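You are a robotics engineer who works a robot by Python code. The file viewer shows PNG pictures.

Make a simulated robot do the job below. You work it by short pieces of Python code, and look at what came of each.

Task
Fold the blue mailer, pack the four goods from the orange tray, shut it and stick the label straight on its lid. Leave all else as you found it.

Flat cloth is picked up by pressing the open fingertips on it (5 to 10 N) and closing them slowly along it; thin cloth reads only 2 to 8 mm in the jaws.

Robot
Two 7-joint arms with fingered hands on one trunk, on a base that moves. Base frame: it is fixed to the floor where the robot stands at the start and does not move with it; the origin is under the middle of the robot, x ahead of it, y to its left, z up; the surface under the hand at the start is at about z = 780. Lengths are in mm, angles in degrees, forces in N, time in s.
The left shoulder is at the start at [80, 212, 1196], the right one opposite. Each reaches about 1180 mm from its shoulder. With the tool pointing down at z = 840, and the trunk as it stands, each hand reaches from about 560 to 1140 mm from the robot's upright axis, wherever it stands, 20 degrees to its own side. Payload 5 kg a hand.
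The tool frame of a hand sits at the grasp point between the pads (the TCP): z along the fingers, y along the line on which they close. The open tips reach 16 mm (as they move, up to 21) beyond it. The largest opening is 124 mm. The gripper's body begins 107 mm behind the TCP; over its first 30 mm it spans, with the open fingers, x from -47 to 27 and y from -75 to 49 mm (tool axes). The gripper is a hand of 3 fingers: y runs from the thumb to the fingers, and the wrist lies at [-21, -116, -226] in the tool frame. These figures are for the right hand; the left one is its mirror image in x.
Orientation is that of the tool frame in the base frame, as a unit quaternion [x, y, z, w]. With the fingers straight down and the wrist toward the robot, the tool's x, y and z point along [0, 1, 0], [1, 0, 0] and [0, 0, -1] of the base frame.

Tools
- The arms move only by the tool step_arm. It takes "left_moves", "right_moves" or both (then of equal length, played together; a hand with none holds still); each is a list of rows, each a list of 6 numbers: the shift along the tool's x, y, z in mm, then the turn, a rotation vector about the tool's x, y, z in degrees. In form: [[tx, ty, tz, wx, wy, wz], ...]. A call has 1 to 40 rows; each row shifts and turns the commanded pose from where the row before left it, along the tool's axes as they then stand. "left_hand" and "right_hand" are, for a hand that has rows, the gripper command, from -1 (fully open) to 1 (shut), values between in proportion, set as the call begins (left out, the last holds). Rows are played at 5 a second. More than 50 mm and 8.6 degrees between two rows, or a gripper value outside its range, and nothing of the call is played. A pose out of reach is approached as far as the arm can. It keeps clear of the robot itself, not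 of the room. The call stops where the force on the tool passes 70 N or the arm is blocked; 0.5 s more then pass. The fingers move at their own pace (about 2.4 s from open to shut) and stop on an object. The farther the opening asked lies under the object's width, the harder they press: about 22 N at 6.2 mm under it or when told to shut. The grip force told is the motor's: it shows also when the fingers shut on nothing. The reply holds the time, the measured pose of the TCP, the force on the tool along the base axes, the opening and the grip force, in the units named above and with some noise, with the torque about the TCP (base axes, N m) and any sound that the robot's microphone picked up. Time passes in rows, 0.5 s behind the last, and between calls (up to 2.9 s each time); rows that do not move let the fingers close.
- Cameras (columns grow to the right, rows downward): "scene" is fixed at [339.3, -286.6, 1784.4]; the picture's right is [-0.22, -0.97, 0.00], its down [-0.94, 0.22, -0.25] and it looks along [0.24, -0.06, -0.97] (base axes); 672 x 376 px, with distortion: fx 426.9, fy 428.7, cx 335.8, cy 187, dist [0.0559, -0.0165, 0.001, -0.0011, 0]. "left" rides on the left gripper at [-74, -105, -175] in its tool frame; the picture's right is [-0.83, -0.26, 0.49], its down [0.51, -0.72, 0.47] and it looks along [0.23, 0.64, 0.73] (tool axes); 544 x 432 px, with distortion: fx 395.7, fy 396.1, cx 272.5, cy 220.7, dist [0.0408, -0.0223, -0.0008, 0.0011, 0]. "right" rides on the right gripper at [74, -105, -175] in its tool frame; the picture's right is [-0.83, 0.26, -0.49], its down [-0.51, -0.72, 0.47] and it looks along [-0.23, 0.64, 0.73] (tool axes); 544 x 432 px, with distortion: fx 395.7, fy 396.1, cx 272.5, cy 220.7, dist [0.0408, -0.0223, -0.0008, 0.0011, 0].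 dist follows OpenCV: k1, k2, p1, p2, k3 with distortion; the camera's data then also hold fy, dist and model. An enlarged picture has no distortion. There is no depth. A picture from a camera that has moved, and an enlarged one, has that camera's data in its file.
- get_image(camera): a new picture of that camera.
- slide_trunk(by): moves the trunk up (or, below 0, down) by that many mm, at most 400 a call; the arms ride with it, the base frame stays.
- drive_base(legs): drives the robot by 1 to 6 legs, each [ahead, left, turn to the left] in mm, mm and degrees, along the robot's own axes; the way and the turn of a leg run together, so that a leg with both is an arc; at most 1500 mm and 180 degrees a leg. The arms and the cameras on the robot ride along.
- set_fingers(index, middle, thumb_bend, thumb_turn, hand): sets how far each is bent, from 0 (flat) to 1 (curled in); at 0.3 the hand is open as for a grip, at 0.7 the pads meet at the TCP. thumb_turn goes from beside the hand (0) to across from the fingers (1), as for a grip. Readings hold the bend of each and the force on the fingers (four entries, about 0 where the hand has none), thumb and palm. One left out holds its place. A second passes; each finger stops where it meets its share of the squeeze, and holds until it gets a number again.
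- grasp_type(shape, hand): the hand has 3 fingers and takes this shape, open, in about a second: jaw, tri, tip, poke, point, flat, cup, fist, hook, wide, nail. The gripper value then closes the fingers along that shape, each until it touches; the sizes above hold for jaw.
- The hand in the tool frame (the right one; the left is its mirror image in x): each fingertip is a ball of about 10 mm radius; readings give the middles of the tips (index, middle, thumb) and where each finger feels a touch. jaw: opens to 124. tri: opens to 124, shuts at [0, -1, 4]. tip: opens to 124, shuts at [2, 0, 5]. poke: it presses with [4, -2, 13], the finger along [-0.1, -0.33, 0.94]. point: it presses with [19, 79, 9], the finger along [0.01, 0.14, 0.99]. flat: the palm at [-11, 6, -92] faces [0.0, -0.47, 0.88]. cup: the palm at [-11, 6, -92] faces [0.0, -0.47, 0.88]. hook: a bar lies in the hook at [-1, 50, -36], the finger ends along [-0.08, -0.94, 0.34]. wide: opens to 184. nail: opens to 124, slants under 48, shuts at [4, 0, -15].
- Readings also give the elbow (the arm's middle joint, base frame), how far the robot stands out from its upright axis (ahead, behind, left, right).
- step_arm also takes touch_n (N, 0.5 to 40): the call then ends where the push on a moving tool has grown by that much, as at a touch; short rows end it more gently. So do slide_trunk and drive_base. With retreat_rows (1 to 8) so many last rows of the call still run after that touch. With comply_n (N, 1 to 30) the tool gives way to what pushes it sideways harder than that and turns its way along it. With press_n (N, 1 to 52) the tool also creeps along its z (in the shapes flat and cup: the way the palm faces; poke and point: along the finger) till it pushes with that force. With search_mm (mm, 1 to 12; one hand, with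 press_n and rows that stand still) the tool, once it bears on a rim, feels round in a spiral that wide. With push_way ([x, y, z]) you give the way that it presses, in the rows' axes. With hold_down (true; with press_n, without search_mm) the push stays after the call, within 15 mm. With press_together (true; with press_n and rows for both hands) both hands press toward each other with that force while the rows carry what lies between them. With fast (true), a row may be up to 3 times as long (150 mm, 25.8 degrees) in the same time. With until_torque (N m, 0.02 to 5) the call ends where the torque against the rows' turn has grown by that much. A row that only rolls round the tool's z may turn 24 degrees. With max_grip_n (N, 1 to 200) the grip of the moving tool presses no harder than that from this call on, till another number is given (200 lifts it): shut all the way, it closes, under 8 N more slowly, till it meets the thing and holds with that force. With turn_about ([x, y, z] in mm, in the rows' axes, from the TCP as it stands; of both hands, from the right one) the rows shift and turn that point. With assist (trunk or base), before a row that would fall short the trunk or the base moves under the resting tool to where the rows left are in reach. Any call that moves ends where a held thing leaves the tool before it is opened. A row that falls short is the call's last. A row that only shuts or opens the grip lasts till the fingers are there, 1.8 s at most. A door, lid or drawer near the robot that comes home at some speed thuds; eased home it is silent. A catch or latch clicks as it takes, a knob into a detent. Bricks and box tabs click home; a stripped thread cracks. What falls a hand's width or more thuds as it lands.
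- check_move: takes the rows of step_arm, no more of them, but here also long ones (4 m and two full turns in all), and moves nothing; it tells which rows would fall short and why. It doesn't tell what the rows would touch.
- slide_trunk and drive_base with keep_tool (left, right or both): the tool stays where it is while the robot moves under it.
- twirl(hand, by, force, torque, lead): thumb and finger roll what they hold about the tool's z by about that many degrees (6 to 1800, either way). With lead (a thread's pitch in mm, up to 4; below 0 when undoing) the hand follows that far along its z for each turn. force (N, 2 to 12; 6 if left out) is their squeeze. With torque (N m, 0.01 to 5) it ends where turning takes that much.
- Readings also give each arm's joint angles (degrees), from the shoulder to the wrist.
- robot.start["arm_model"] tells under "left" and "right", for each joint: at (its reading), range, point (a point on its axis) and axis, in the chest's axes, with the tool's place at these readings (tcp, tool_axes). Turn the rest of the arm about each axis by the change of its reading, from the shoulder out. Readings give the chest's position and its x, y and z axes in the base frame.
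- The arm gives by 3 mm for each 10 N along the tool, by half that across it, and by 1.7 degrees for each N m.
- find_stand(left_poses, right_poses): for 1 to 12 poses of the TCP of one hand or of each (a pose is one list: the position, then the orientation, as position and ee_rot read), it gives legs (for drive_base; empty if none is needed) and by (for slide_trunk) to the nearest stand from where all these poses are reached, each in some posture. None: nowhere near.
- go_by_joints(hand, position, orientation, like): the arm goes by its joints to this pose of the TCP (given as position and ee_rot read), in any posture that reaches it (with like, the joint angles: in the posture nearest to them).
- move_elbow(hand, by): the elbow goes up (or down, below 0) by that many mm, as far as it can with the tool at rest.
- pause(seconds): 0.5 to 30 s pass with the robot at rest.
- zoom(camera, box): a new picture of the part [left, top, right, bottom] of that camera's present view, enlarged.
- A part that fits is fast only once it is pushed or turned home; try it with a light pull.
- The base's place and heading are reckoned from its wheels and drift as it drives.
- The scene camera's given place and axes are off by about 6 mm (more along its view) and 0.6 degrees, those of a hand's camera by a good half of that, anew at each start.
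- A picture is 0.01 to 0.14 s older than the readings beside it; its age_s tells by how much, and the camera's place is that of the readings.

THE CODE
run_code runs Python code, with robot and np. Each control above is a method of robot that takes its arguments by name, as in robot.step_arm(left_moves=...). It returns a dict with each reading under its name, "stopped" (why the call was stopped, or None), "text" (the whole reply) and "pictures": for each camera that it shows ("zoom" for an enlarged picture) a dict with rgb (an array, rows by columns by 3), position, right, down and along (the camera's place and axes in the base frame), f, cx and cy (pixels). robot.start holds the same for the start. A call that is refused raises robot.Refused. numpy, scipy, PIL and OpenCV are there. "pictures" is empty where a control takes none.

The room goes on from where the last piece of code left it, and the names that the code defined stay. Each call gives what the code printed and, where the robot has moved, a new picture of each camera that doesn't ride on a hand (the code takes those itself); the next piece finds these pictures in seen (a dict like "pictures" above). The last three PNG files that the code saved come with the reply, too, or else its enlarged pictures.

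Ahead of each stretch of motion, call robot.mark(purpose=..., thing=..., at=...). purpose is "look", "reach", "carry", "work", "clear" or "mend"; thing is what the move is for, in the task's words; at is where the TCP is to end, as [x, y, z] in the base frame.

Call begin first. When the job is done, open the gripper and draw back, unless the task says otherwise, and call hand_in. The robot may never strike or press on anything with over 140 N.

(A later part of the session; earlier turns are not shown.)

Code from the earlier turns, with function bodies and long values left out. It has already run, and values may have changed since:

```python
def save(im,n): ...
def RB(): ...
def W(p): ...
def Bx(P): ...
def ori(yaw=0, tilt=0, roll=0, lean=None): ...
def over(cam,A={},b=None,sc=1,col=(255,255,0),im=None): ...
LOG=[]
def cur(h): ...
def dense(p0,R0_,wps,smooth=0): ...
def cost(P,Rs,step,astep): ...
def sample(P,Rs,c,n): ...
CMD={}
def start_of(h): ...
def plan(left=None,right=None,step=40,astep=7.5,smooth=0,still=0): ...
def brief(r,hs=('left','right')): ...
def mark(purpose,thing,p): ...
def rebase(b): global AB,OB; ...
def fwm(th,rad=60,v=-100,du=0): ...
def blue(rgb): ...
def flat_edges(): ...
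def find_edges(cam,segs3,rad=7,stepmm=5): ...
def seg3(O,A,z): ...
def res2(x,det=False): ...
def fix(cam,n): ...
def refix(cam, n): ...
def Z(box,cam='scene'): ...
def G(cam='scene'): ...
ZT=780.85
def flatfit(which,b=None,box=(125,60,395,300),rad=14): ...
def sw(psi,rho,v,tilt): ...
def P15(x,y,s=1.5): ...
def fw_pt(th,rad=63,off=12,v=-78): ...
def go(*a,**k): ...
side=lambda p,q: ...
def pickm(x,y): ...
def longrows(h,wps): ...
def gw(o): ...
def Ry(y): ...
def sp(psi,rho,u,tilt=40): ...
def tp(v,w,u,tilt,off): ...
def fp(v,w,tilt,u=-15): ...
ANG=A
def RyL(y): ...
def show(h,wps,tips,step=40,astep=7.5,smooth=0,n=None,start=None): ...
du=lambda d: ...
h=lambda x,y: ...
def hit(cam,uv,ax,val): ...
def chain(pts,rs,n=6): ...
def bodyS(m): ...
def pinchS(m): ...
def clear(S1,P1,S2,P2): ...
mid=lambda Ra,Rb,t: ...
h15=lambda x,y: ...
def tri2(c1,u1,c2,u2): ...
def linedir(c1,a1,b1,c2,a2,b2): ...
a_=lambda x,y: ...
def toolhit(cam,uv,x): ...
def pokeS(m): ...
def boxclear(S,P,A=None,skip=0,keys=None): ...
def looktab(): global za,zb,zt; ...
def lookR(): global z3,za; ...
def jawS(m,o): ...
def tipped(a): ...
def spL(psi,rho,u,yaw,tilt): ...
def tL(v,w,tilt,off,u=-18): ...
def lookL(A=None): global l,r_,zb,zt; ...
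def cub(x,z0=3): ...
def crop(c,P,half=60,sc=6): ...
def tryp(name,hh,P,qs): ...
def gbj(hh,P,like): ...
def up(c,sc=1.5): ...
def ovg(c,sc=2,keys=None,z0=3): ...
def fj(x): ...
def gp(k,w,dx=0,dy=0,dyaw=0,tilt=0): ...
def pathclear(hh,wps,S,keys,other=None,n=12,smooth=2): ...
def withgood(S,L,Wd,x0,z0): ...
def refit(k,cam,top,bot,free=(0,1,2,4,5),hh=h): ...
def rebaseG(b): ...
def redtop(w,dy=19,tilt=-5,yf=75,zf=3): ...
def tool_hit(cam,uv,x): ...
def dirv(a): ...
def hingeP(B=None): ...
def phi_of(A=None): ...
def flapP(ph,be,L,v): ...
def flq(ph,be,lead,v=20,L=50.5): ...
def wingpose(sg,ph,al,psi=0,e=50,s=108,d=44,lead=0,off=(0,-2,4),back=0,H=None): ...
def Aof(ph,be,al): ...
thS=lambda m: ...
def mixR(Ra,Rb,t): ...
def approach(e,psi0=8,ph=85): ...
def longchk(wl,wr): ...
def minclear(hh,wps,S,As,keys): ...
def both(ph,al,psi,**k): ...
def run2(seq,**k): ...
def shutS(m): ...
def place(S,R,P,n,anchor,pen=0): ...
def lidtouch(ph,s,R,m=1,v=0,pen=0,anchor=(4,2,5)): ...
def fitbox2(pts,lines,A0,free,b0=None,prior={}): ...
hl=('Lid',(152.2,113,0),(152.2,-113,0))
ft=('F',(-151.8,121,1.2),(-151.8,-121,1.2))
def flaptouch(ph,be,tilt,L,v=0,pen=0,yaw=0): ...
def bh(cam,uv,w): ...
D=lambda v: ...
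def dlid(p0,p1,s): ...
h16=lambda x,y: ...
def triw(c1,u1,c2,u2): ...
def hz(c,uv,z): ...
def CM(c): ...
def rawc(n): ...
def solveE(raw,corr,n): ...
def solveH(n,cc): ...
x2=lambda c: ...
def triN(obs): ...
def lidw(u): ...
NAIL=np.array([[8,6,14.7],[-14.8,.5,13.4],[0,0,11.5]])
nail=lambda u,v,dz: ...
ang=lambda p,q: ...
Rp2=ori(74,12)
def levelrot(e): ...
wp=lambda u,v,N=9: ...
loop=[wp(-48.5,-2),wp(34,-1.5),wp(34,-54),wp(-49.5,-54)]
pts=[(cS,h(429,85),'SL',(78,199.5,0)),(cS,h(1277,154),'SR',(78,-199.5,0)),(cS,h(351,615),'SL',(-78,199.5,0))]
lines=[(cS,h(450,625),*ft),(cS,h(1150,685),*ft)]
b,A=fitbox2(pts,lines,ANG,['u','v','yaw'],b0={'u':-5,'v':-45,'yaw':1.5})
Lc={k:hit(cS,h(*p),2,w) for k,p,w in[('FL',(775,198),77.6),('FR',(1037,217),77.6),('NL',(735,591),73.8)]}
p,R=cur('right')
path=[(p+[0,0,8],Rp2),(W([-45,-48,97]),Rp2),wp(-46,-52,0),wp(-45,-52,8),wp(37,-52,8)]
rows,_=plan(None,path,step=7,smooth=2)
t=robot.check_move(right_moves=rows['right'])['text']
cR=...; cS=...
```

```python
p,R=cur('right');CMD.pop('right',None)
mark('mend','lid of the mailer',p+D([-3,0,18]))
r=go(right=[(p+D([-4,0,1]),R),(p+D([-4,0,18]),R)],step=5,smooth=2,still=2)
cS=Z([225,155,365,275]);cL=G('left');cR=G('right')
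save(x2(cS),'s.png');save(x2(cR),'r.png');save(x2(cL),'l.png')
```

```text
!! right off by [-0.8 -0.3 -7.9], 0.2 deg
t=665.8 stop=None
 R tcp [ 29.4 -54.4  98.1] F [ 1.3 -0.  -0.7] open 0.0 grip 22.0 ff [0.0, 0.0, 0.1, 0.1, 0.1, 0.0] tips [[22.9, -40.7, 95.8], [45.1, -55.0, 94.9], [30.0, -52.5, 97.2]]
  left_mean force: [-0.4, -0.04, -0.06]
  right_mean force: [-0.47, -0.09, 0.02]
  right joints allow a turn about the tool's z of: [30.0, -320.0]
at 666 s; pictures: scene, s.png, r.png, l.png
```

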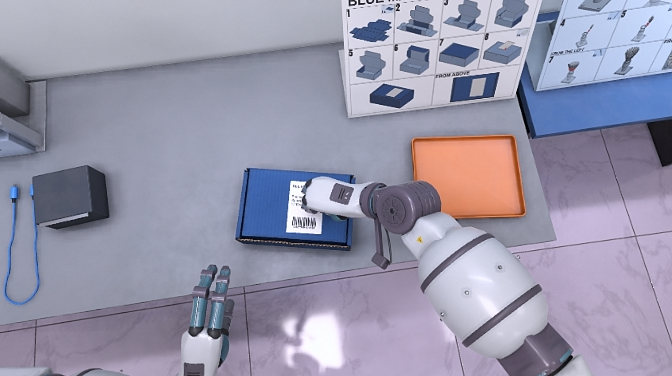

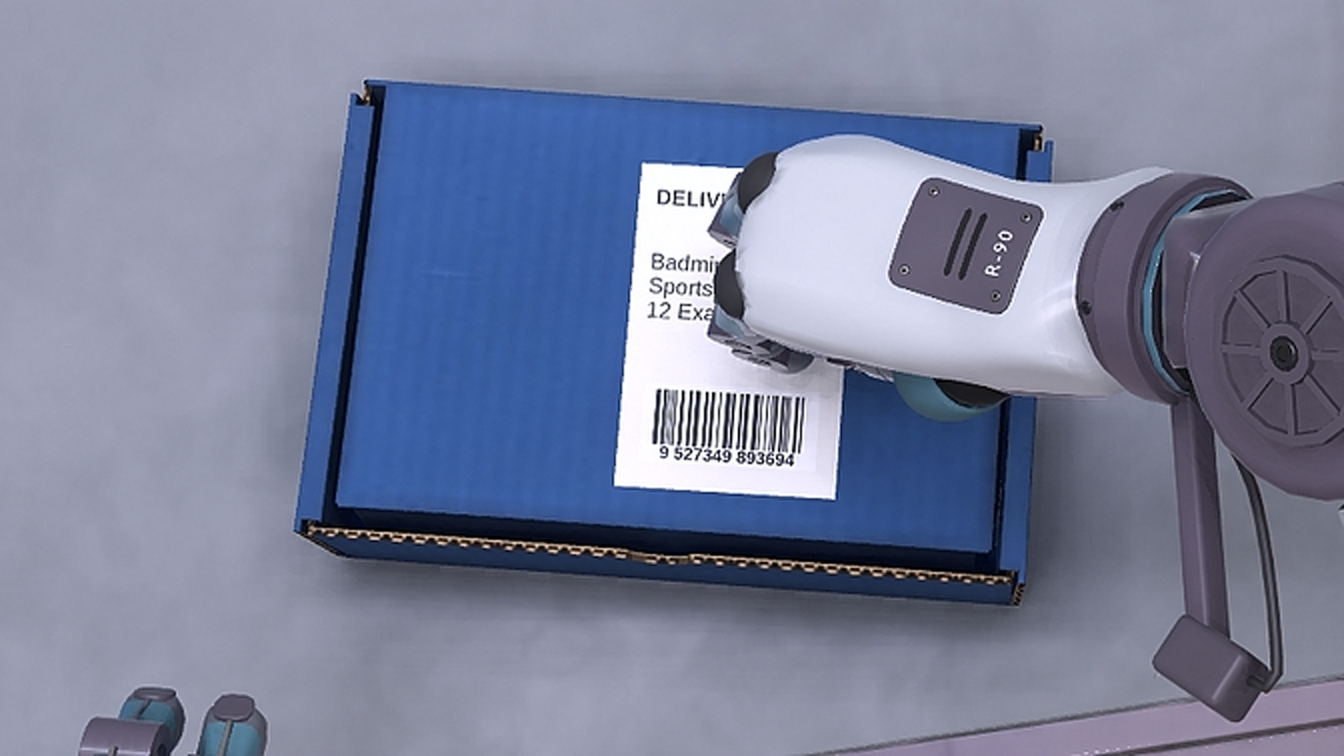

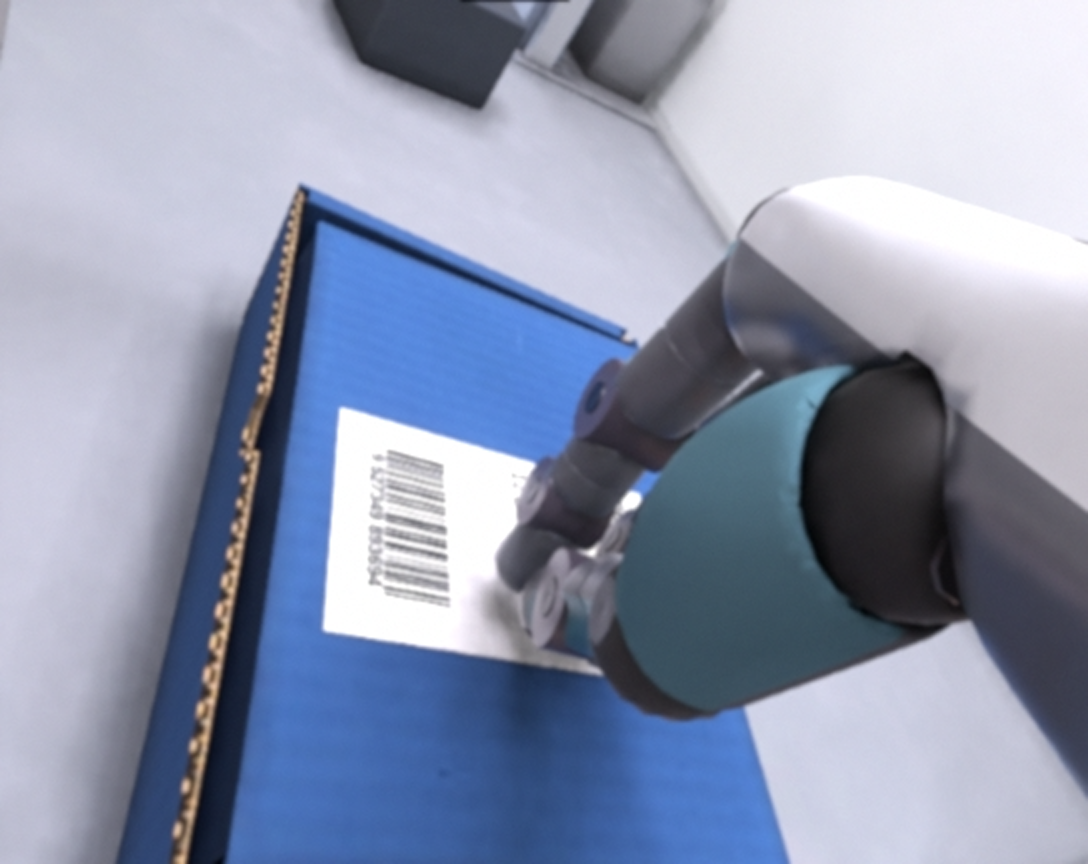

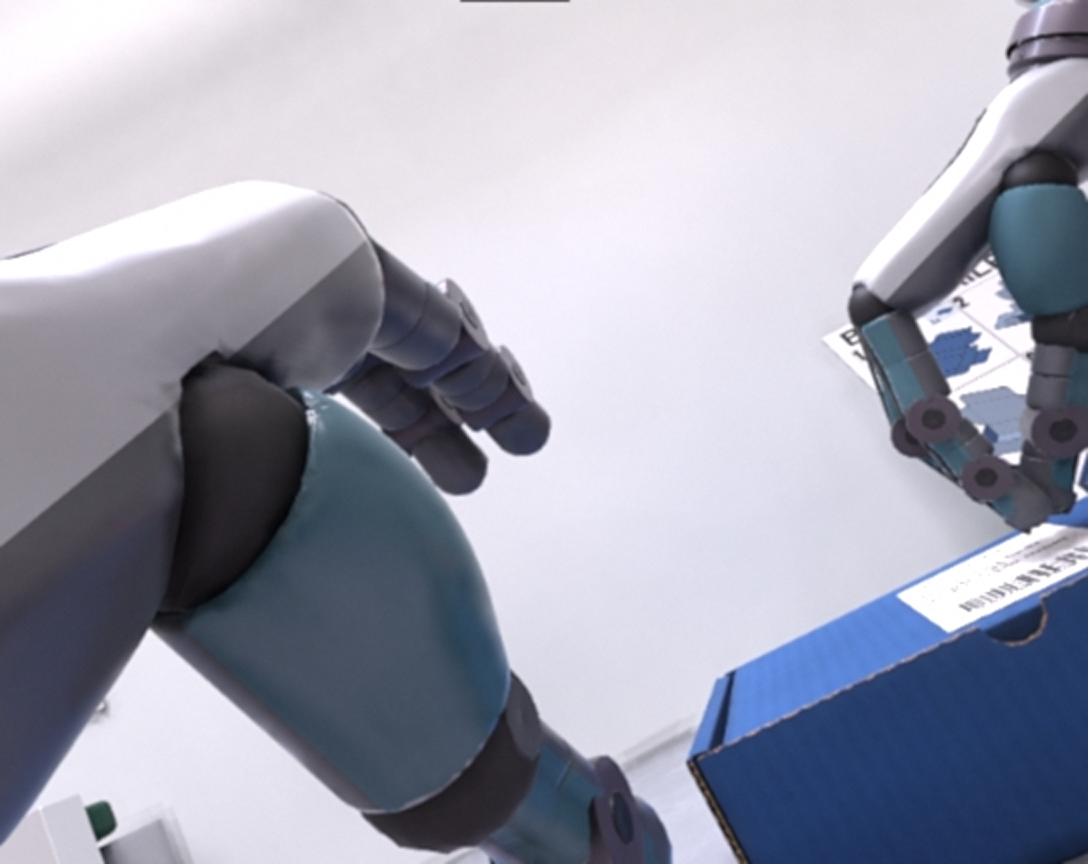

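```python
pts=[(cS,h(351,93),'SL',(78,199.5,0)),(cS,h(1054,141),'SR',(78,-199.5,0)),(cS,h(294,531),'SL',(-78,199.5,0)),(cS,h(365,80),'B',(152.2,121,0)),(cS,h(1041,125),'B',(152.2,-121,0))]
lines=[(cS,h(400,537),*ft),(cS,h(950,576),*ft)]
b,A=fitbox2(pts,lines,ANG,['u','v','yaw','B'],b0={'u':22,'v':0,'yaw':1});rebaseG(b)
A['Lid']=180-A['B']+2;print(A['B']);save(over(cS,A,sc=2),'s.png')
print(Bx(cur('right')[0]),Bx(cur('left')[0]))
for r_ in LOG:
    for hh in('left','right'):
        if r_.get(hh+'_shape')=='wide' and r_[hh+'_opening']>100: print(r_['clock'],hh,r_[hh+'_opening'],r_[hh+'_fingertips'],r_[hh+'_bend']);break
```

```text
{'u': 28.6, 'v': -0.3, 'yaw': 0.9, 'B': 84.9} phi 3.1 res [ 0.4  0.4 -0.8  0.3  0.3 -0.   0.  -0.1  0.1  0.1  0.4  0.3]
box at [ 547.92 -230.89] -16.884189154859403
84.89317365417284
[  0.   -54.14  98.15] [-184.12  112.46  150.15]
167.4 right 176.0 [[10.1, 100.1, -18.2], [-15.1, 98.0, -16.4], [-1.9, -100.5, -17.2]] [0.16, 0.18, 0.0, 1.0]
168.1 right 183.9 [[9.5, 100.6, -19.0], [-15.4, 101.8, -18.4], [-0.5, -102.5, -19.8]] [0.15, 0.16, 0.0, 1.0]
170.7 right 124.8 [[9.6, 71.2, 3.8], [-15.7, 72.5, 4.6], [0.8, -71.9, 1.9]] [0.3, 0.3, 0.33, 0.97]
174.2 right 117.3 [[8.5, 70.2, 4.3], [-15.7, 72.5, 4.6], [0.4, -72.9, 2.2]] [0.3, 0.3, 0.34, 0.97]
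256.0 left 182.0 [[-8.3, 99.6, -16.7], [15.9, 98.6, -16.2], [-1.5, -102.4, -18.4]] [0.16, 0.17, 0.0, 1.0]
257.5 left 183.4 [[-8.7, 101.2, -18.3], [15.9, 100.7, -18.7], [1.7, -103.1, -18.7]] [0.15, 0.16, 0.0, 1.0]
258.6 left 173.7 [[-8.3, 93.9, -13.5], [16.4, 94.9, -11.1], [-0.1, -100.7, -16.8]] [0.19, 0.2, 0.0, 1.0]
261.3 left 165.9 [[-8.9, 88.3, -9.3], [15.4, 88.3, -6.9], [-0.2, -92.8, -10.9]] [0.22, 0.23, 0.0, 1.0]
263.1 left 165.5 [[-8.9, 88.8, -8.4], [15.4, 88.3, -6.9], [0.2, -91.7, -11.7]] [0.23, 0.23, 0.0, 1.0]
265.6 left 165.5 [[-8.3, 88.9, -8.3], [15.4, 88.3, -6.9], [0.2, -91.7, -11.7]] [0.23, 0.23, 0.0, 1.0]
266.9 left 165.9 [[-8.8, 88.7, -8.3], [15.4, 88.3, -6.9], [0.2, -91.7, -11.7]] [0.23, 0.23, 0.0, 1.0]
269.0 left 155.1 [[-7.2, 86.2, -6.1], [15.1, 83.9, -4.2], [0.4, -87.9, -7.6]] [0.24, 0.25, 0.0, 1.0]
270.5 left 150.2 [[-7.9, 86.1, -4.9], [15.6, 82.0, -1.4], [-0.5, -87.9, -7.2]] [0.24, 0.26, 0.0, 1.0]
272.7 left 183.9 [[-8.5, 101.0, -20.4], [16.1, 102.3, -17.6], [1.6, -103.2, -19.9]] [0.14, 0.16, 0.0, 1.0]
324.8 left 175.0 [[-7.9, 97.6, -15.6], [16.6, 98.2, -15.4], [-0.4, -98.5, -14.9]] [0.17, 0.18, 0.01, 1.0]
326.4 left 183.8 [[-7.3, 101.2, -19.1], [15.9, 100.7, -18.4], [0.4, -102.4, -20.1]] [0.15, 0.16, 0.0, 1.0]
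328.8 left 164.6 [[-8.4, 88.9, -7.6], [14.8, 87.4, -5.4], [0.3, -95.4, -14.7]] [0.23, 0.23, 0.0, 1.0]
331.5 left 164.3 [[-8.4, 88.9, -7.6], [15.0, 86.3, -5.7], [0.6, -93.6, -13.3]] [0.23, 0.24, 0.0, 1.0]
333.1 left 175.5 [[-7.8, 95.7, -13.3], [15.2, 97.1, -13.4], [0.6, -98.8, -17.6]] [0.18, 0.19, 0.0, 1.0]
456.0 right 130.4 [[8.6, 74.0, 2.0], [-16.0, 75.7, 3.3], [0.4, -75.0, 0.0]] [0.3, 0.29, 0.37, 0.97]
458.0 right 130.5 [[8.6, 74.0, 2.0], [-16.0, 75.7, 3.3], [0.4, -75.0, 0.0]] [0.3, 0.29, 0.37, 0.97]
460.3 right 130.9 [[8.6, 74.0, 2.0], [-14.7, 75.0, 3.5], [0.4, -75.0, 0.0]] [0.3, 0.29, 0.37, 0.97]
650.7 left 102.1 [[-9.1, 59.4, 4.5], [15.8, 60.1, 4.8], [-0.1, -60.8, 4.1]] [0.37, 0.37, 0.37, 0.99]
652.7 left 102.1 [[-9.1, 59.4, 4.5], [15.8, 60.1, 4.8], [-0.1, -60.8, 4.1]] [0.37, 0.37, 0.37, 0.99]
654.5 left 102.1 [[-9.1, 59.4, 4.5], [15.8, 60.1, 4.8], [-0.1, -60.8, 4.1]] [0.37, 0.37, 0.37, 0.99]
659.8 left 102.1 [[-9.1, 59.4, 4.5], [15.8, 60.1, 4.8], [-0.1, -60.8, 4.1]] [0.37, 0.37, 0.37, 0.99]
664.4 left 102.1 [[-9.1, 59.4, 4.5], [15.8, 60.1, 4.8], [-0.1, -60.8, 4.1]] [0.37, 0.37, 0.37, 0.99]
665.8 left 102.1 [[-9.1, 59.4, 4.5], [15.8, 60.1, 4.8], [-0.1, -60.8, 4.1]] [0.37, 0.37, 0.37, 0.99]
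at 666 s; pictures: s.png
```

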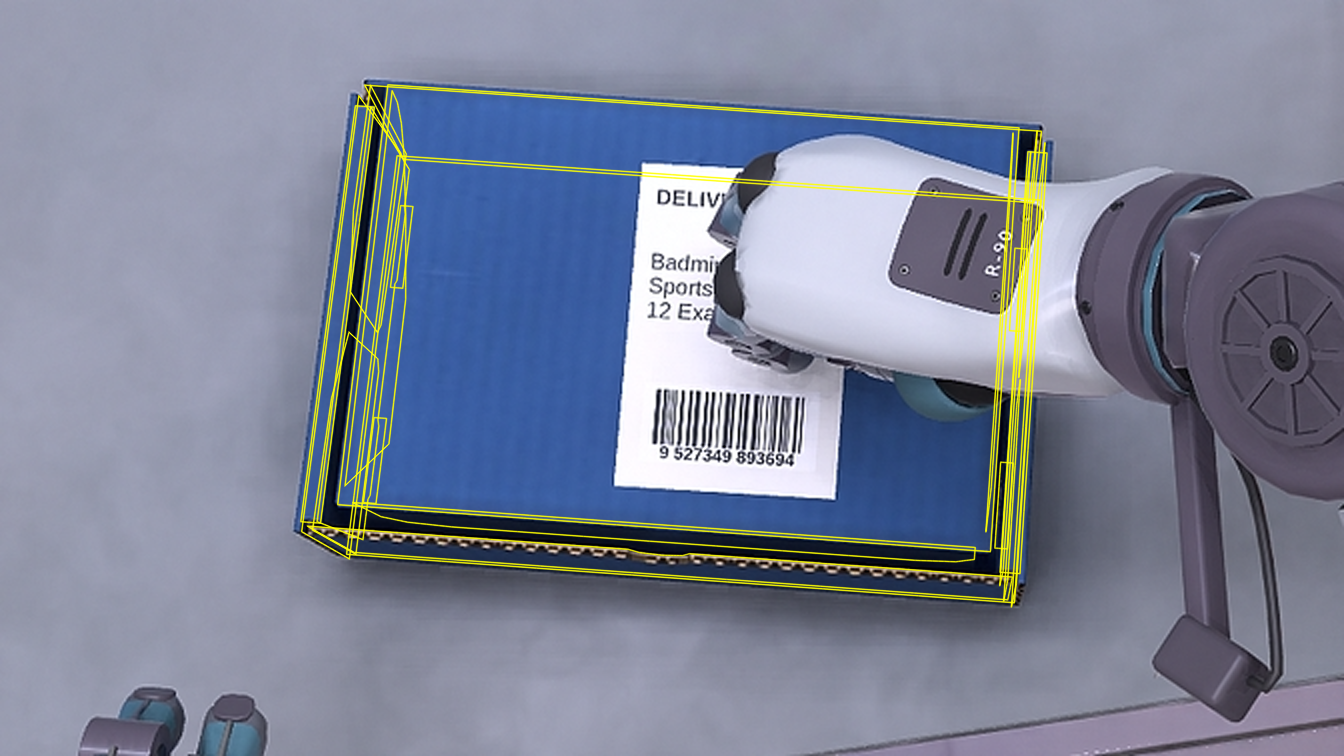

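```python
ANG.update({'B':A['B'],'Lid':A['Lid']})
CMD.pop('left',None)
Rb_=ori(0,60);Rq=ori(90,12,lean=[0,5,0])
pl,Rl_=start_of('left');pr,Rr=start_of('right')
wl=[(W([-150,55,105]),mid(Rl_,Rb_,.6)),(W([-115,0,48]),Rb_),(W([-96,-9,40]),Rb_)]
wr_=[(W([40,-42,110]),mid(Rr,Rq,.4)),(W([108,-18,108]),Rq),(W([113,-16,92]),Rq),(W([110,-16,74]),Rq)]
rows,_=plan(wl,wr_,step=16,astep=4,smooth=8);t=robot.check_move(**{k+'_moves':v for k,v in rows.items()})['text'];print(len(rows['left']),t)
for hh,w_,S in(('left',wl,jawS(-1,60)),('left',wl,thS(-1)),('right',wr_,thS(1))):
    P,Rs=dense(*start_of(hh),w_,8);c=cost(P,Rs,40,7.5)
    print(hh,[(min(v[0] for v in boxclear(S,(p,R),keys=['F','B','Lid','SL']).values()),int(((S[:,:3]@R.T+p)[:44,2]-S[:44,3]).min()-ZT)) for p,R in sample(P,Rs,c,11)])
```

```text
12 every row is in reach
left fingertips at the last pose, as now bent (base frame): [[482.0, -230.0, 870.0], [489.0, -206.0, 870.0], [426.0, -203.0, 766.0]]
right fingertips at the last pose, as now bent (base frame): [[642.0, -264.0, 853.0], [664.0, -279.0, 851.0], [649.0, -277.0, 854.0]]
left [(108, 90), (99, 81), (89, 71), (77, 62), (64, 52), (51, 41), (38, 30), (25, 18), (12, 7), (-1, -2), (-9, -8)]
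left [(103, 108), (93, 99), (82, 89), (70, 80), (59, 70), (48, 59), (38, 47), (31, 36), (24, 25), (14, 15), (0, 9)]
right [(13, 87), (16, 91), (19, 94), (19, 95), (18, 94), (17, 94), (17, 94), (21, 93), (19, 86), (12, 72), (8, 59)]
at 666 s; pictures: scene
```

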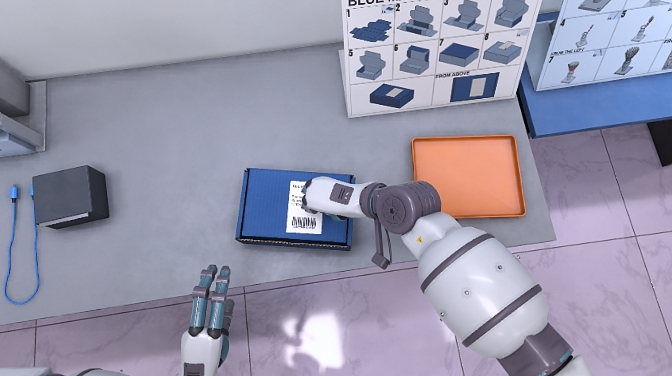

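```python
wl[-1]=(W([-97,-9,41]),Rb_)
mark('mend','back wall of the mailer',wr_[-1][0])
r=go(left=wl,right=wr_,step=12.5,astep=4,smooth=8,left_hand=1.0,max_grip_n=200)
if not r['stopped'] and np.linalg.norm(r['left_contact_force'])<4 and np.linalg.norm(r['right_contact_force'])<4:
    mark('mend','back wall of the mailer',W([88,-16,74]))
    r=go(right=[(W([88,-16,74]),Rq)],step=3.2,still=3);print(brief(r,('left',)))
    print([(k,(RB().T@np.array(r[k])).round(1)) for k in r if 'mean' in k])
cS=Z([225,155,365,275]);cL=G('left');cR=G('right')
save(x2(cS),'s.png');save(x2(cR),'r.png');save(x2(cL),'l.png')
```

```text
!! left off by [-2.1  1.2 -0.9], 0.4 deg
t=669.7 stop=None
 L tcp [-99.1  -7.8  40.1] F [0.7 0.6 0.4] open 0.0 grip 11.9 ff [0.0, 0.1, 0.0, 0.0, 0.0, 0.0] tips [[-91.5, -17.0, 43.1], [-91.5, 7.8, 42.6], [-100.3, -8.0, 29.8]]
 R tcp [111.  -15.7  74.2] F [0.1 0.6 0.7] open 0.0 grip 21.8 ff [0.1, 0.1, 0.0, 0.1, 0.0, 0.0] tips [[100.6, -4.6, 72.8], [125.8, -11.6, 69.7], [110.9, -13.7, 73.3]]
  left joints allow a turn about the tool's z of: [310.0, -140.0]
  right joints allow a turn about the tool's z of: [60.0, -30.0]
  !! right off by [ 2.3 -1.1 -0.2], 0.4 deg
t=672.3 stop=None
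 R tcp [ 90.3 -17.1  73.8] F [3.9 0.5 0.5] open 0.0 grip 21.9 ff [0.0, 0.1, 0.0, 0.0, 0.0, 0.0] tips [[79.4, -5.8, 72.0], [105.1, -13.0, 69.2], [90.3, -15.1, 72.8]]
  left_mean force: [-4.39, 1.51, 0.91]
  right_mean force: [4.37, -0.76, 0.38]
  right joints allow a turn about the tool's z of: [60.0, -50.0]
t=672.3 stop=None
 L tcp [-99.3  -8.9  39.9] F [-4.8 -0.2  0.4] open 0.0 grip 22.0 ff [0.0, 0.0, 0.1, 0.0, 0.0, 0.0] tips [[-93.6, -17.3, 41.4], [-95.2, 6.7, 39.9], [-99.4, -7.5, 33.3]]
  left_mean force: [-4.39, 1.51, 0.91]
  right_mean force: [4.37, -0.76, 0.38]
  right joints allow a turn about the tool's z of: [60.0, -50.0]
[('left_mean force', array([-4.6,  0.2,  0.9])), ('right_mean force', array([4.4, 0.5, 0.4]))]
at 675 s; pictures: scene, s.png, r.png, l.png
```

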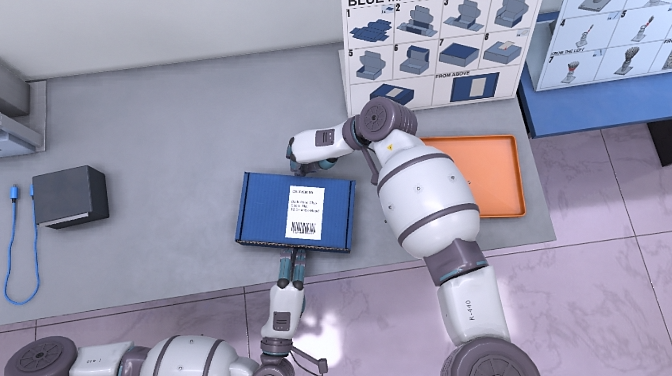

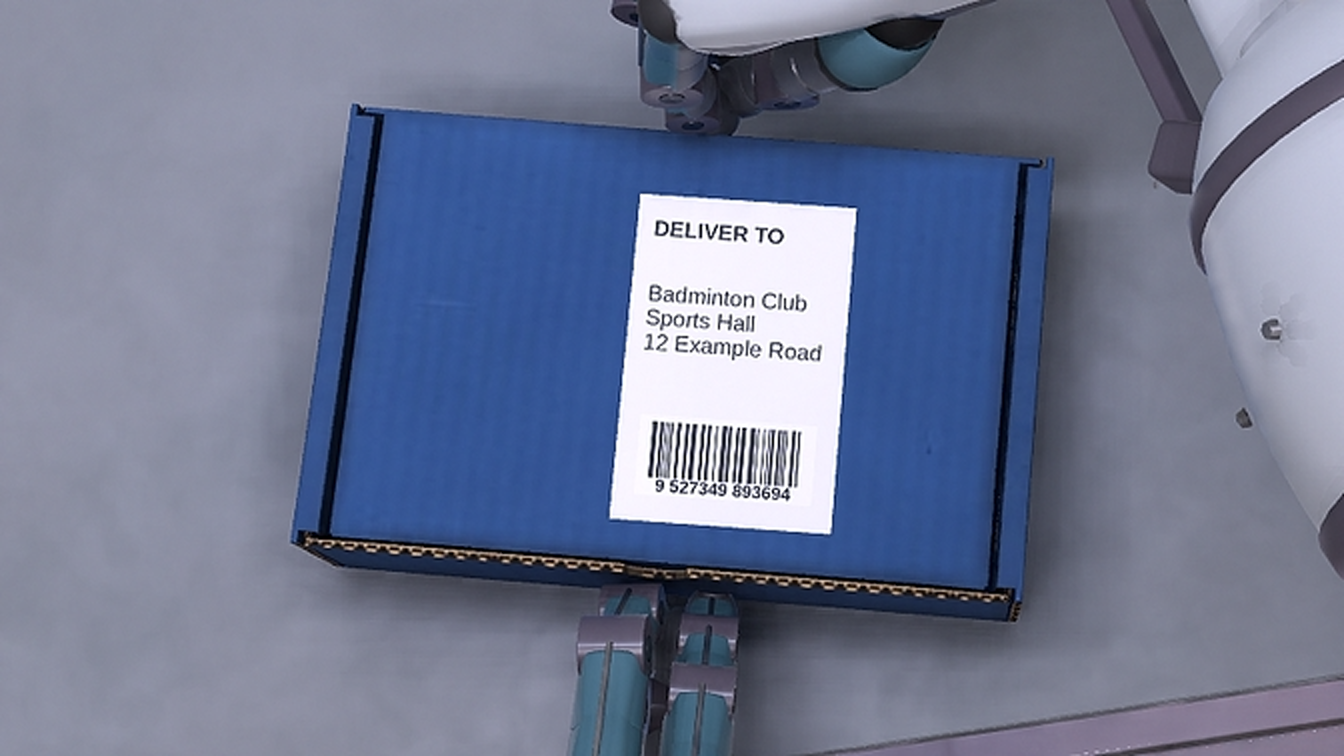

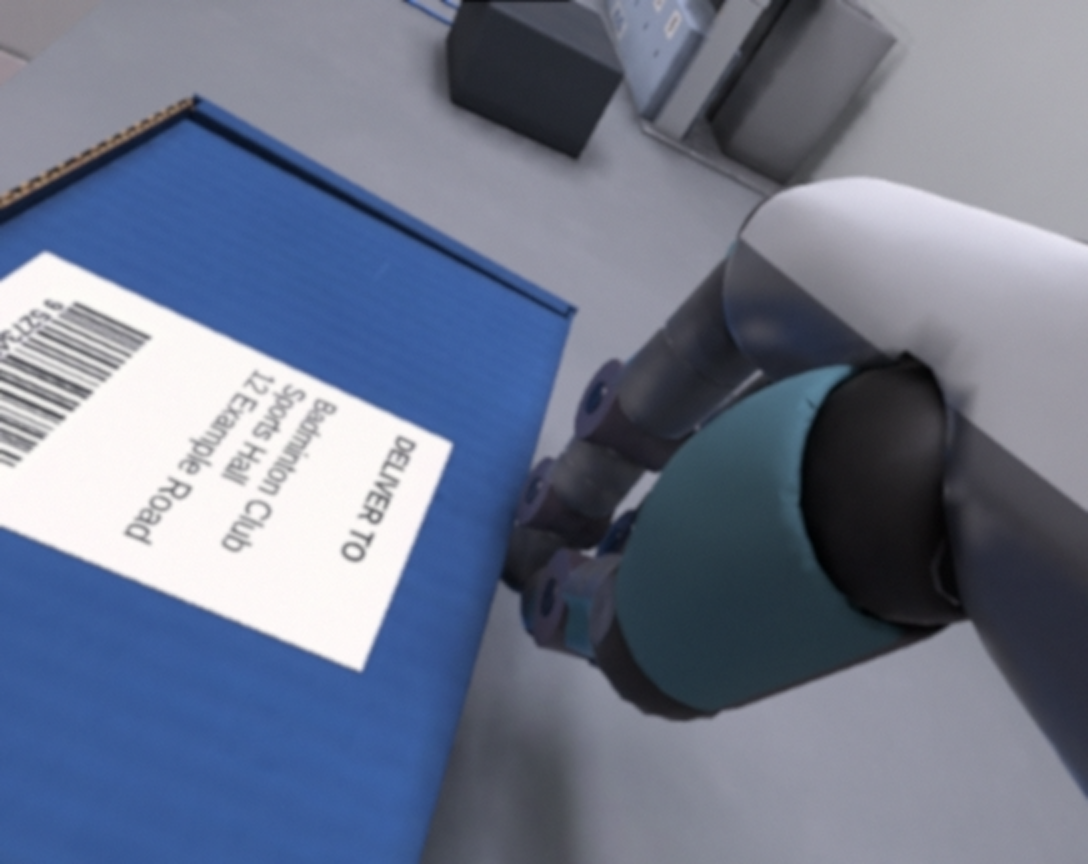

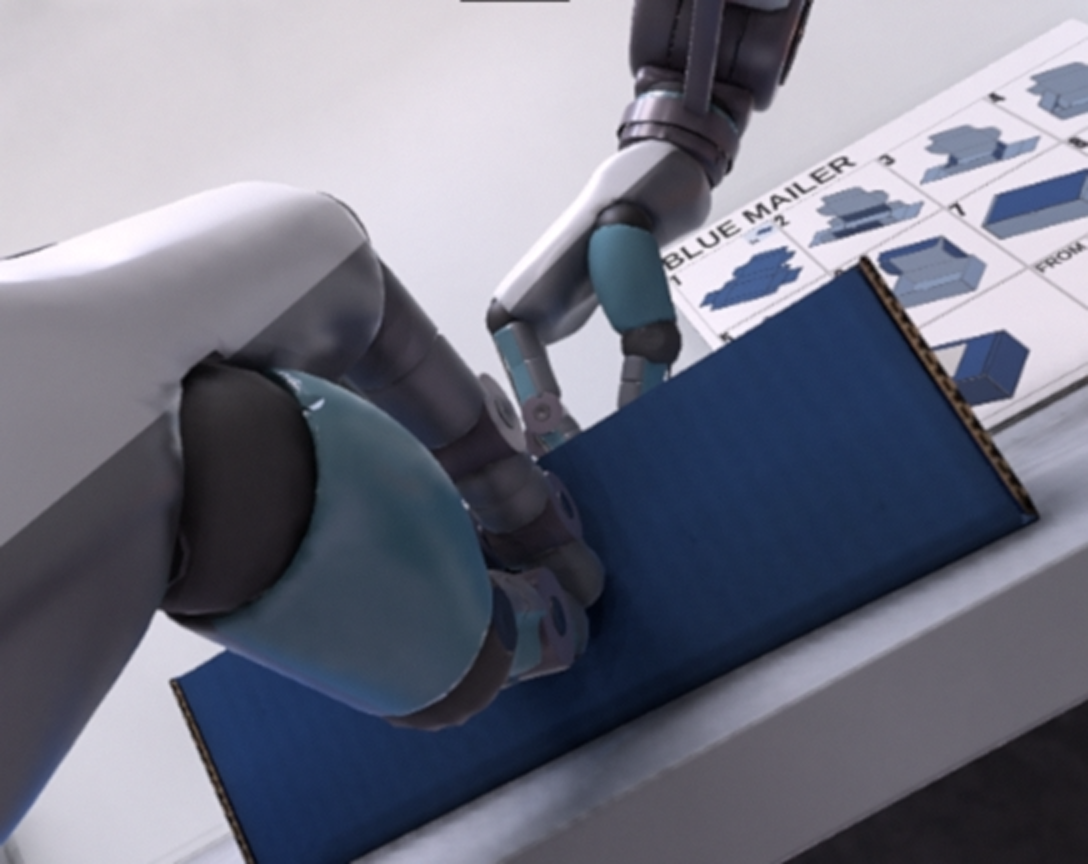

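```python
z1=Z([228,165,288,250]);z2=Z([315,172,375,257]);save(np.hstack([x2(z1)[:,350:1000],x2(z2)[:,350:1000]]),'s.png')
pts=[(cS,h(352,103),'SL',(78,199.5,0)),(cS,h(1055,157),'SR',(78,-199.5,0)),(cS,h(290,541),'SL',(-78,199.5,0))]
lines=[(cS,h(400,549),*ft),(cS,h(950,592),*ft),(cS,h(450,116),*hl),(cS,h(950,154),*hl)]
b,A=fitbox2(pts,lines,{**ANG,'B':90,'Lid':92},['u','v','yaw','B','F'],b0={'u':-5,'v':0,'yaw':0})
rebaseG(b);ANG.update({'B':A['B'],'Lid':182-A['B']})
Lc={k:hit(cS,h(*p),2,w) for k,p,w in[('FL',(640,194),77.6),('FR',(857,208),77.6),('NL',(609,518),73.8),('NR',(832,534),73.8)]};print(Lc,ang(Lc['FL'],Lc['FR']),ang(Lc['NL'],Lc['NR']))
print(Bx(CMD['right'][0]),Bx(CMD['left'][0]) if 'left' in CMD else None)
```

```text
{'u': -4.3, 'v': -0.0, 'yaw': -0.5, 'B': 90.2, 'F': 89.0} phi -2.2 res [ 0.3  0.2 -0.8  0.1  0.5 -0.2  0.2 -0.2  0.  -0. ]
box at [ 543.78 -229.64] -17.382649760347952
{'FL': array([53. , 19. , 77.6]), 'FR': array([ 54.1, -57.7,  77.6]), 'NL': array([-61.3,  17.7,  73.8]), 'NR': array([-60.6, -59.1,  73.8])} 0.82 0.52
[ 92.46 -15.19  74.  ] [-94.72  -8.66  40.15]
at 678 s; pictures: s.png
```

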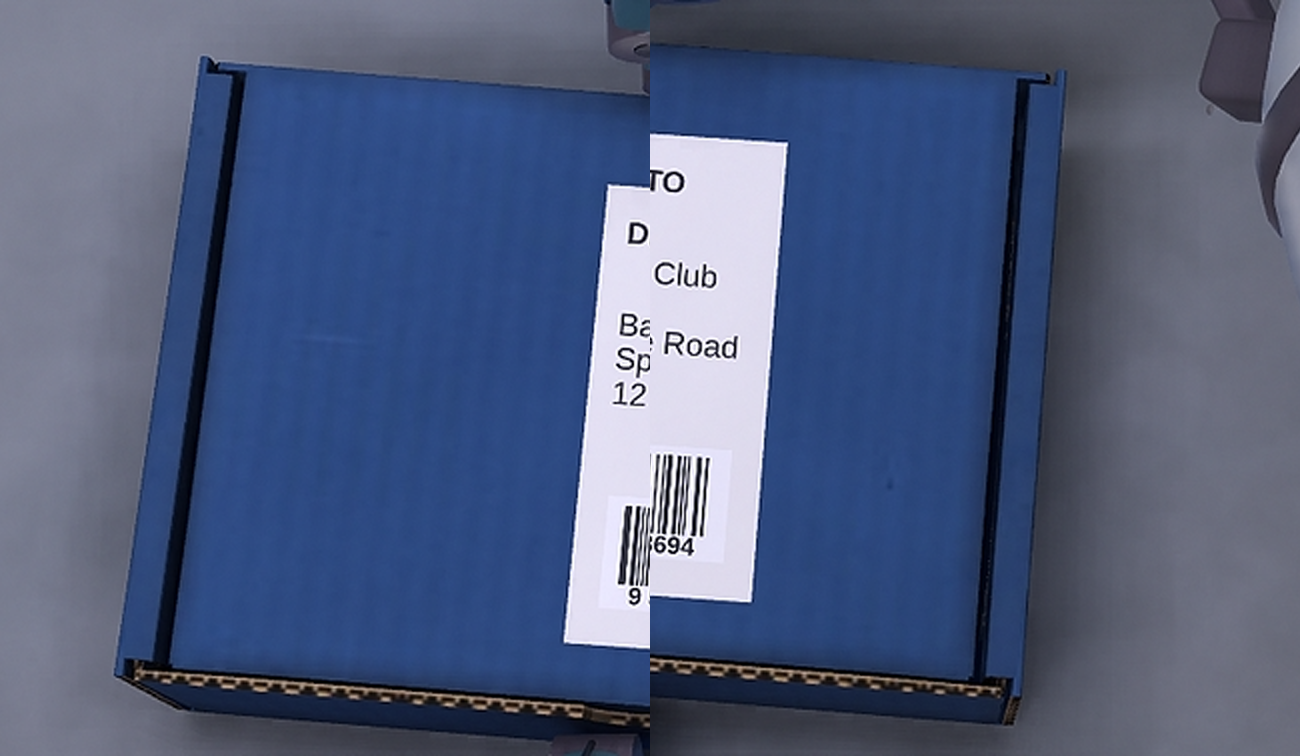

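```python
Rd=ori(86,12);off=(RB().T@Rd@NAIL.T).T;print(off.round(1))
tc=np.array([45,-50,0])-off[1]*[1,1,0];wc=90.9
pr,Rr=CMD['right'];pl,Rl_=CMD['left']
wr_=[(pr+D([12,0,3]),Rr),(pr+D([12,-3,32]),Rr),(W([tc[0]+8,tc[1],106]),Rd),(W([tc[0],tc[1],98]),Rd)]
wl=[(pl+D([-12,0,3]),Rl_),(W([-135,15,85]),Rl_),(W([-160,45,135]),Rl_)]
rows,_=plan(wl,wr_,step=13,astep=4,smooth=6);t=robot.check_move(**{k+'_moves':v for k,v in rows.items()})['text'];print(len(rows['left']),t)
P,Rs=dense(pr,Rr,wr_,6);c=cost(P,Rs,13,4);print([min(v[0] for v in boxclear(shutS(1),(p,R),keys=['B','Lid']).values()) for p,R in sample(P,Rs,c,len(rows['left']))])
if 'short' not in t:
    mark('reach','label',W([tc[0],tc[1],wc]))
    r=go(left=wl,right=wr_,step=13,astep=4,smooth=6)
    mark('work','label',W([tc[0],tc[1],wc-4.5]))
    r=go(right=[(W([tc[0],tc[1],wc-4.5]),Rd)],step=4,still=3)
    print([(k,(RB().T@np.array(r[k])).round(1)) for k in r if 'mean' in k])
    cS=Z([225,155,365,275]);cR=G('right')
    save(x2(cS),'s.png');save(x2(cR),'r.png')
```

```text
[[ -7.4   9.5 -13.1]
 [ 15.    2.2 -13. ]
 [  0.2   2.4 -11.2]]
11 every row is in reach
left fingertips at the last pose, as now bent (base frame): [[408.0, -149.0, 918.0], [413.0, -126.0, 917.0], [405.0, -138.0, 910.0]]
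right fingertips at the last pose, as now bent (base frame): [[552.0, -274.0, 876.0], [573.0, -290.0, 876.0], [558.0, -287.0, 878.0]]
[8, 12, 19, 18, 14, 12, 12, 13, 13, 12, 6]
t=684.1 stop=None
 L tcp [-159.1   44.3  136.4] F [-0.3  0.1  0.6] open 0.0 grip 22.0 ff [0.0, 0.1, 0.0, 0.0, 0.0, 0.0] tips [[-152.0, 36.7, 137.8], [-155.1, 60.1, 136.6], [-159.2, 45.7, 129.9]]
 R tcp [ 30.5 -51.6  98.4] F [-0.5 -0.1 -0.2] open 0.0 grip 21.7 ff [0.0, 0.0, 0.0, 0.0, 0.0, 0.0] tips [[20.6, -39.6, 95.8], [45.9, -48.5, 95.3], [30.7, -49.6, 97.5]]
  left joints allow a turn about the tool's z of: [320.0, -130.0]
  right joints allow a turn about the tool's z of: [50.0, -300.0]
  !! right off by [0.4 0.8 3. ], 0.4 deg
t=685.9 stop=None
 R tcp [ 30.4 -51.4  89.4] F [-0.1  0.8  6.2] open 0.0 grip 22.0 ff [0.0, 0.0, 0.1, 0.0, 0.0, 0.0] tips [[20.4, -39.4, 86.8], [46.1, -50.5, 87.4], [30.5, -49.4, 88.5]]
  left_mean force: [-0.15, -0.15, 0.03]
  right_mean force: [0.35, 0.25, 6.41]
  right joints allow a turn about the tool's z of: [50.0, -300.0]
[('left_mean force', array([-0.1, -0.2,  0. ])), ('right_mean force', array([0.3, 0.3, 6.4]))]
at 688 s; pictures: scene, s.png, r.png
```

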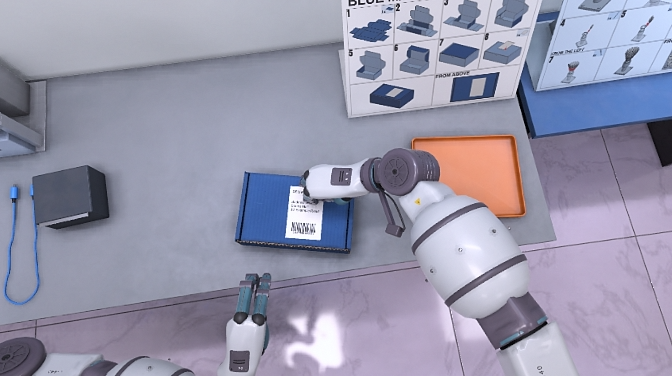

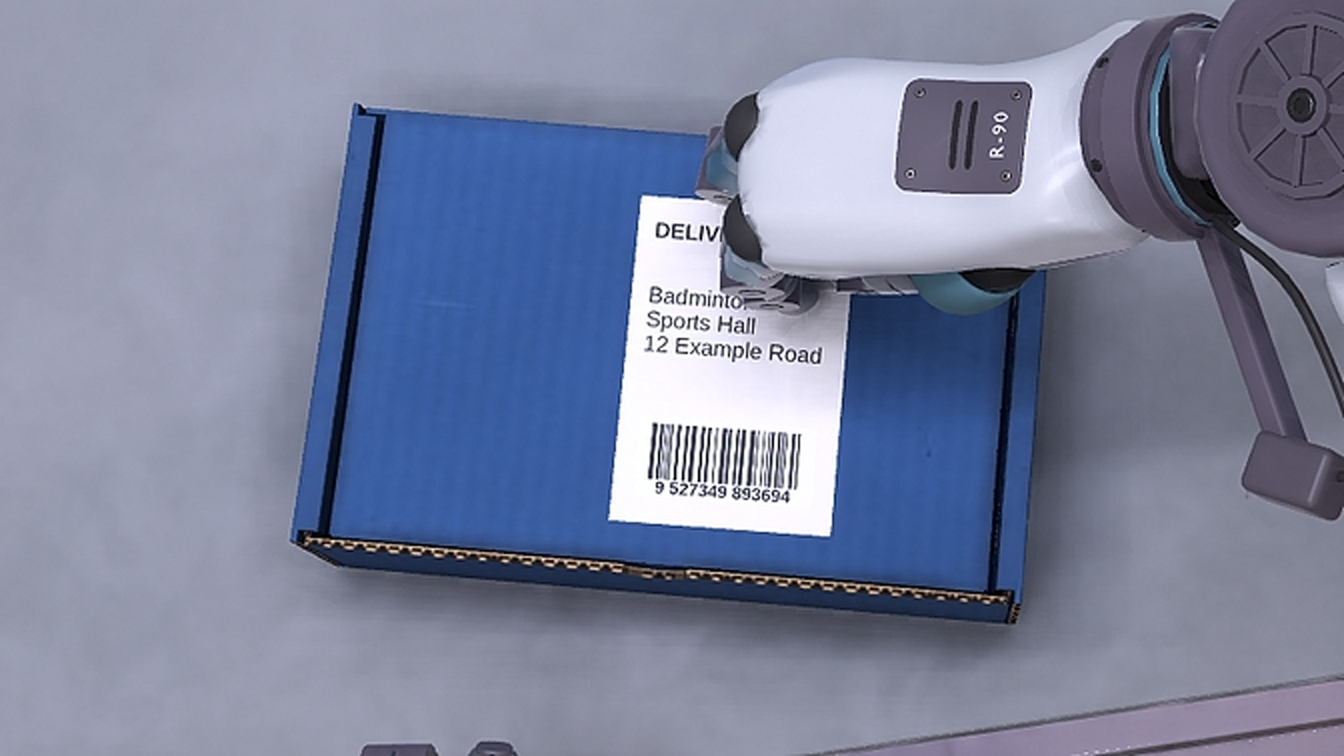

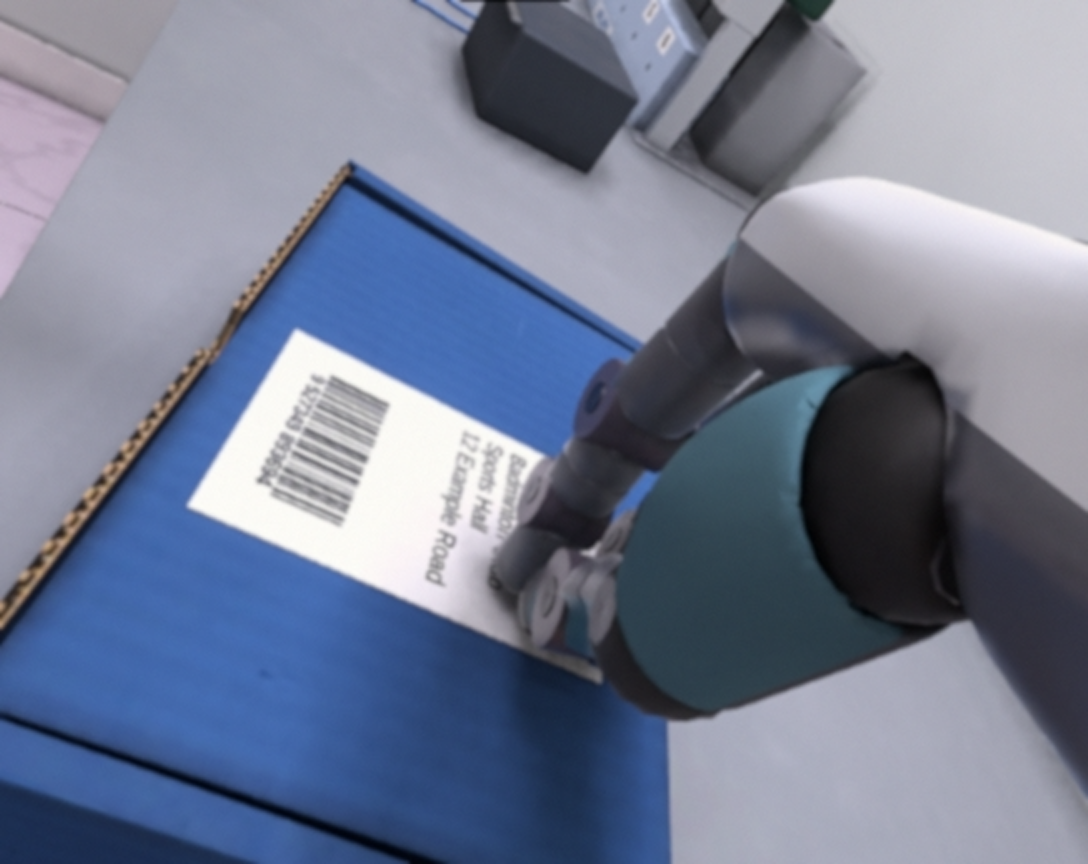

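```python
pr,Rr=CMD['right'];pl,Rl_=start_of('left')
Pe=(W([-30,-200,235]),ori(70,12))
wr_=[(pr+[0,0,45],Rr),(W([15,-100,200]),mid(Rr,Pe[1],.4)),Pe]
wl=[(W([-178,85,175]),Rl_)]
rows,_=plan(wl,wr_,step=20,astep=5,smooth=15);t=robot.check_move(**{k+'_moves':v for k,v in rows.items()})['text'];print(len(rows['left']),t)
if 'short' not in t:
    mark('clear','blue mailer',Pe[0])
    r=go(left=wl,right=wr_,step=20,astep=5,smooth=15,left_hand=-0.35,right_hand=-1.0)
    cS=Z([225,155,365,275]);cR=G('right');cL=G('left')
    save(x2(cS),'s.png');save(x2(cR),'r.png');save(x2(cL),'l.png')
```

```text
13 every row is in reach
left fingertips at the last pose, as now bent (base frame): [[404.0, -106.0, 958.0], [408.0, -82.0, 957.0], [400.0, -94.0, 950.0]]
right fingertips at the last pose, as now bent (base frame): [[455.0, -396.0, 1013.0], [470.0, -418.0, 1014.0], [457.0, -410.0, 1015.0]]
  !! left off by [ 0.8 -3.   1.1], 0.2 deg
t=693.4 stop=None
 L tcp [-177.2   82.   176.1] F [ 0.3 -0.3  0.1] open 125.3 grip 0.1 ff [0.0, 0.0, 0.0, 0.0, 0.1, 0.0] tips [[-138.7, 72.7, 235.4], [-136.7, 96.1, 236.4], [-211.7, 81.4, 111.9]]
 R tcp [ -30.6 -198.6  236.2] F [ 0.1 -0.5 -0.1] open 115.0 grip 0.0 ff [0.0, 0.0, 0.1, 0.1, 0.0, 0.1] tips [[-13.9, -129.8, 246.6], [9.5, -137.6, 246.2], [-54.6, -264.7, 219.4]]
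  left joints allow a turn about the tool's z of: [40.0, -120.0]
  right joints allow a turn about the tool's z of: [30.0, -310.0]
at 696 s; pictures: scene, s.png, r.png, l.png
```

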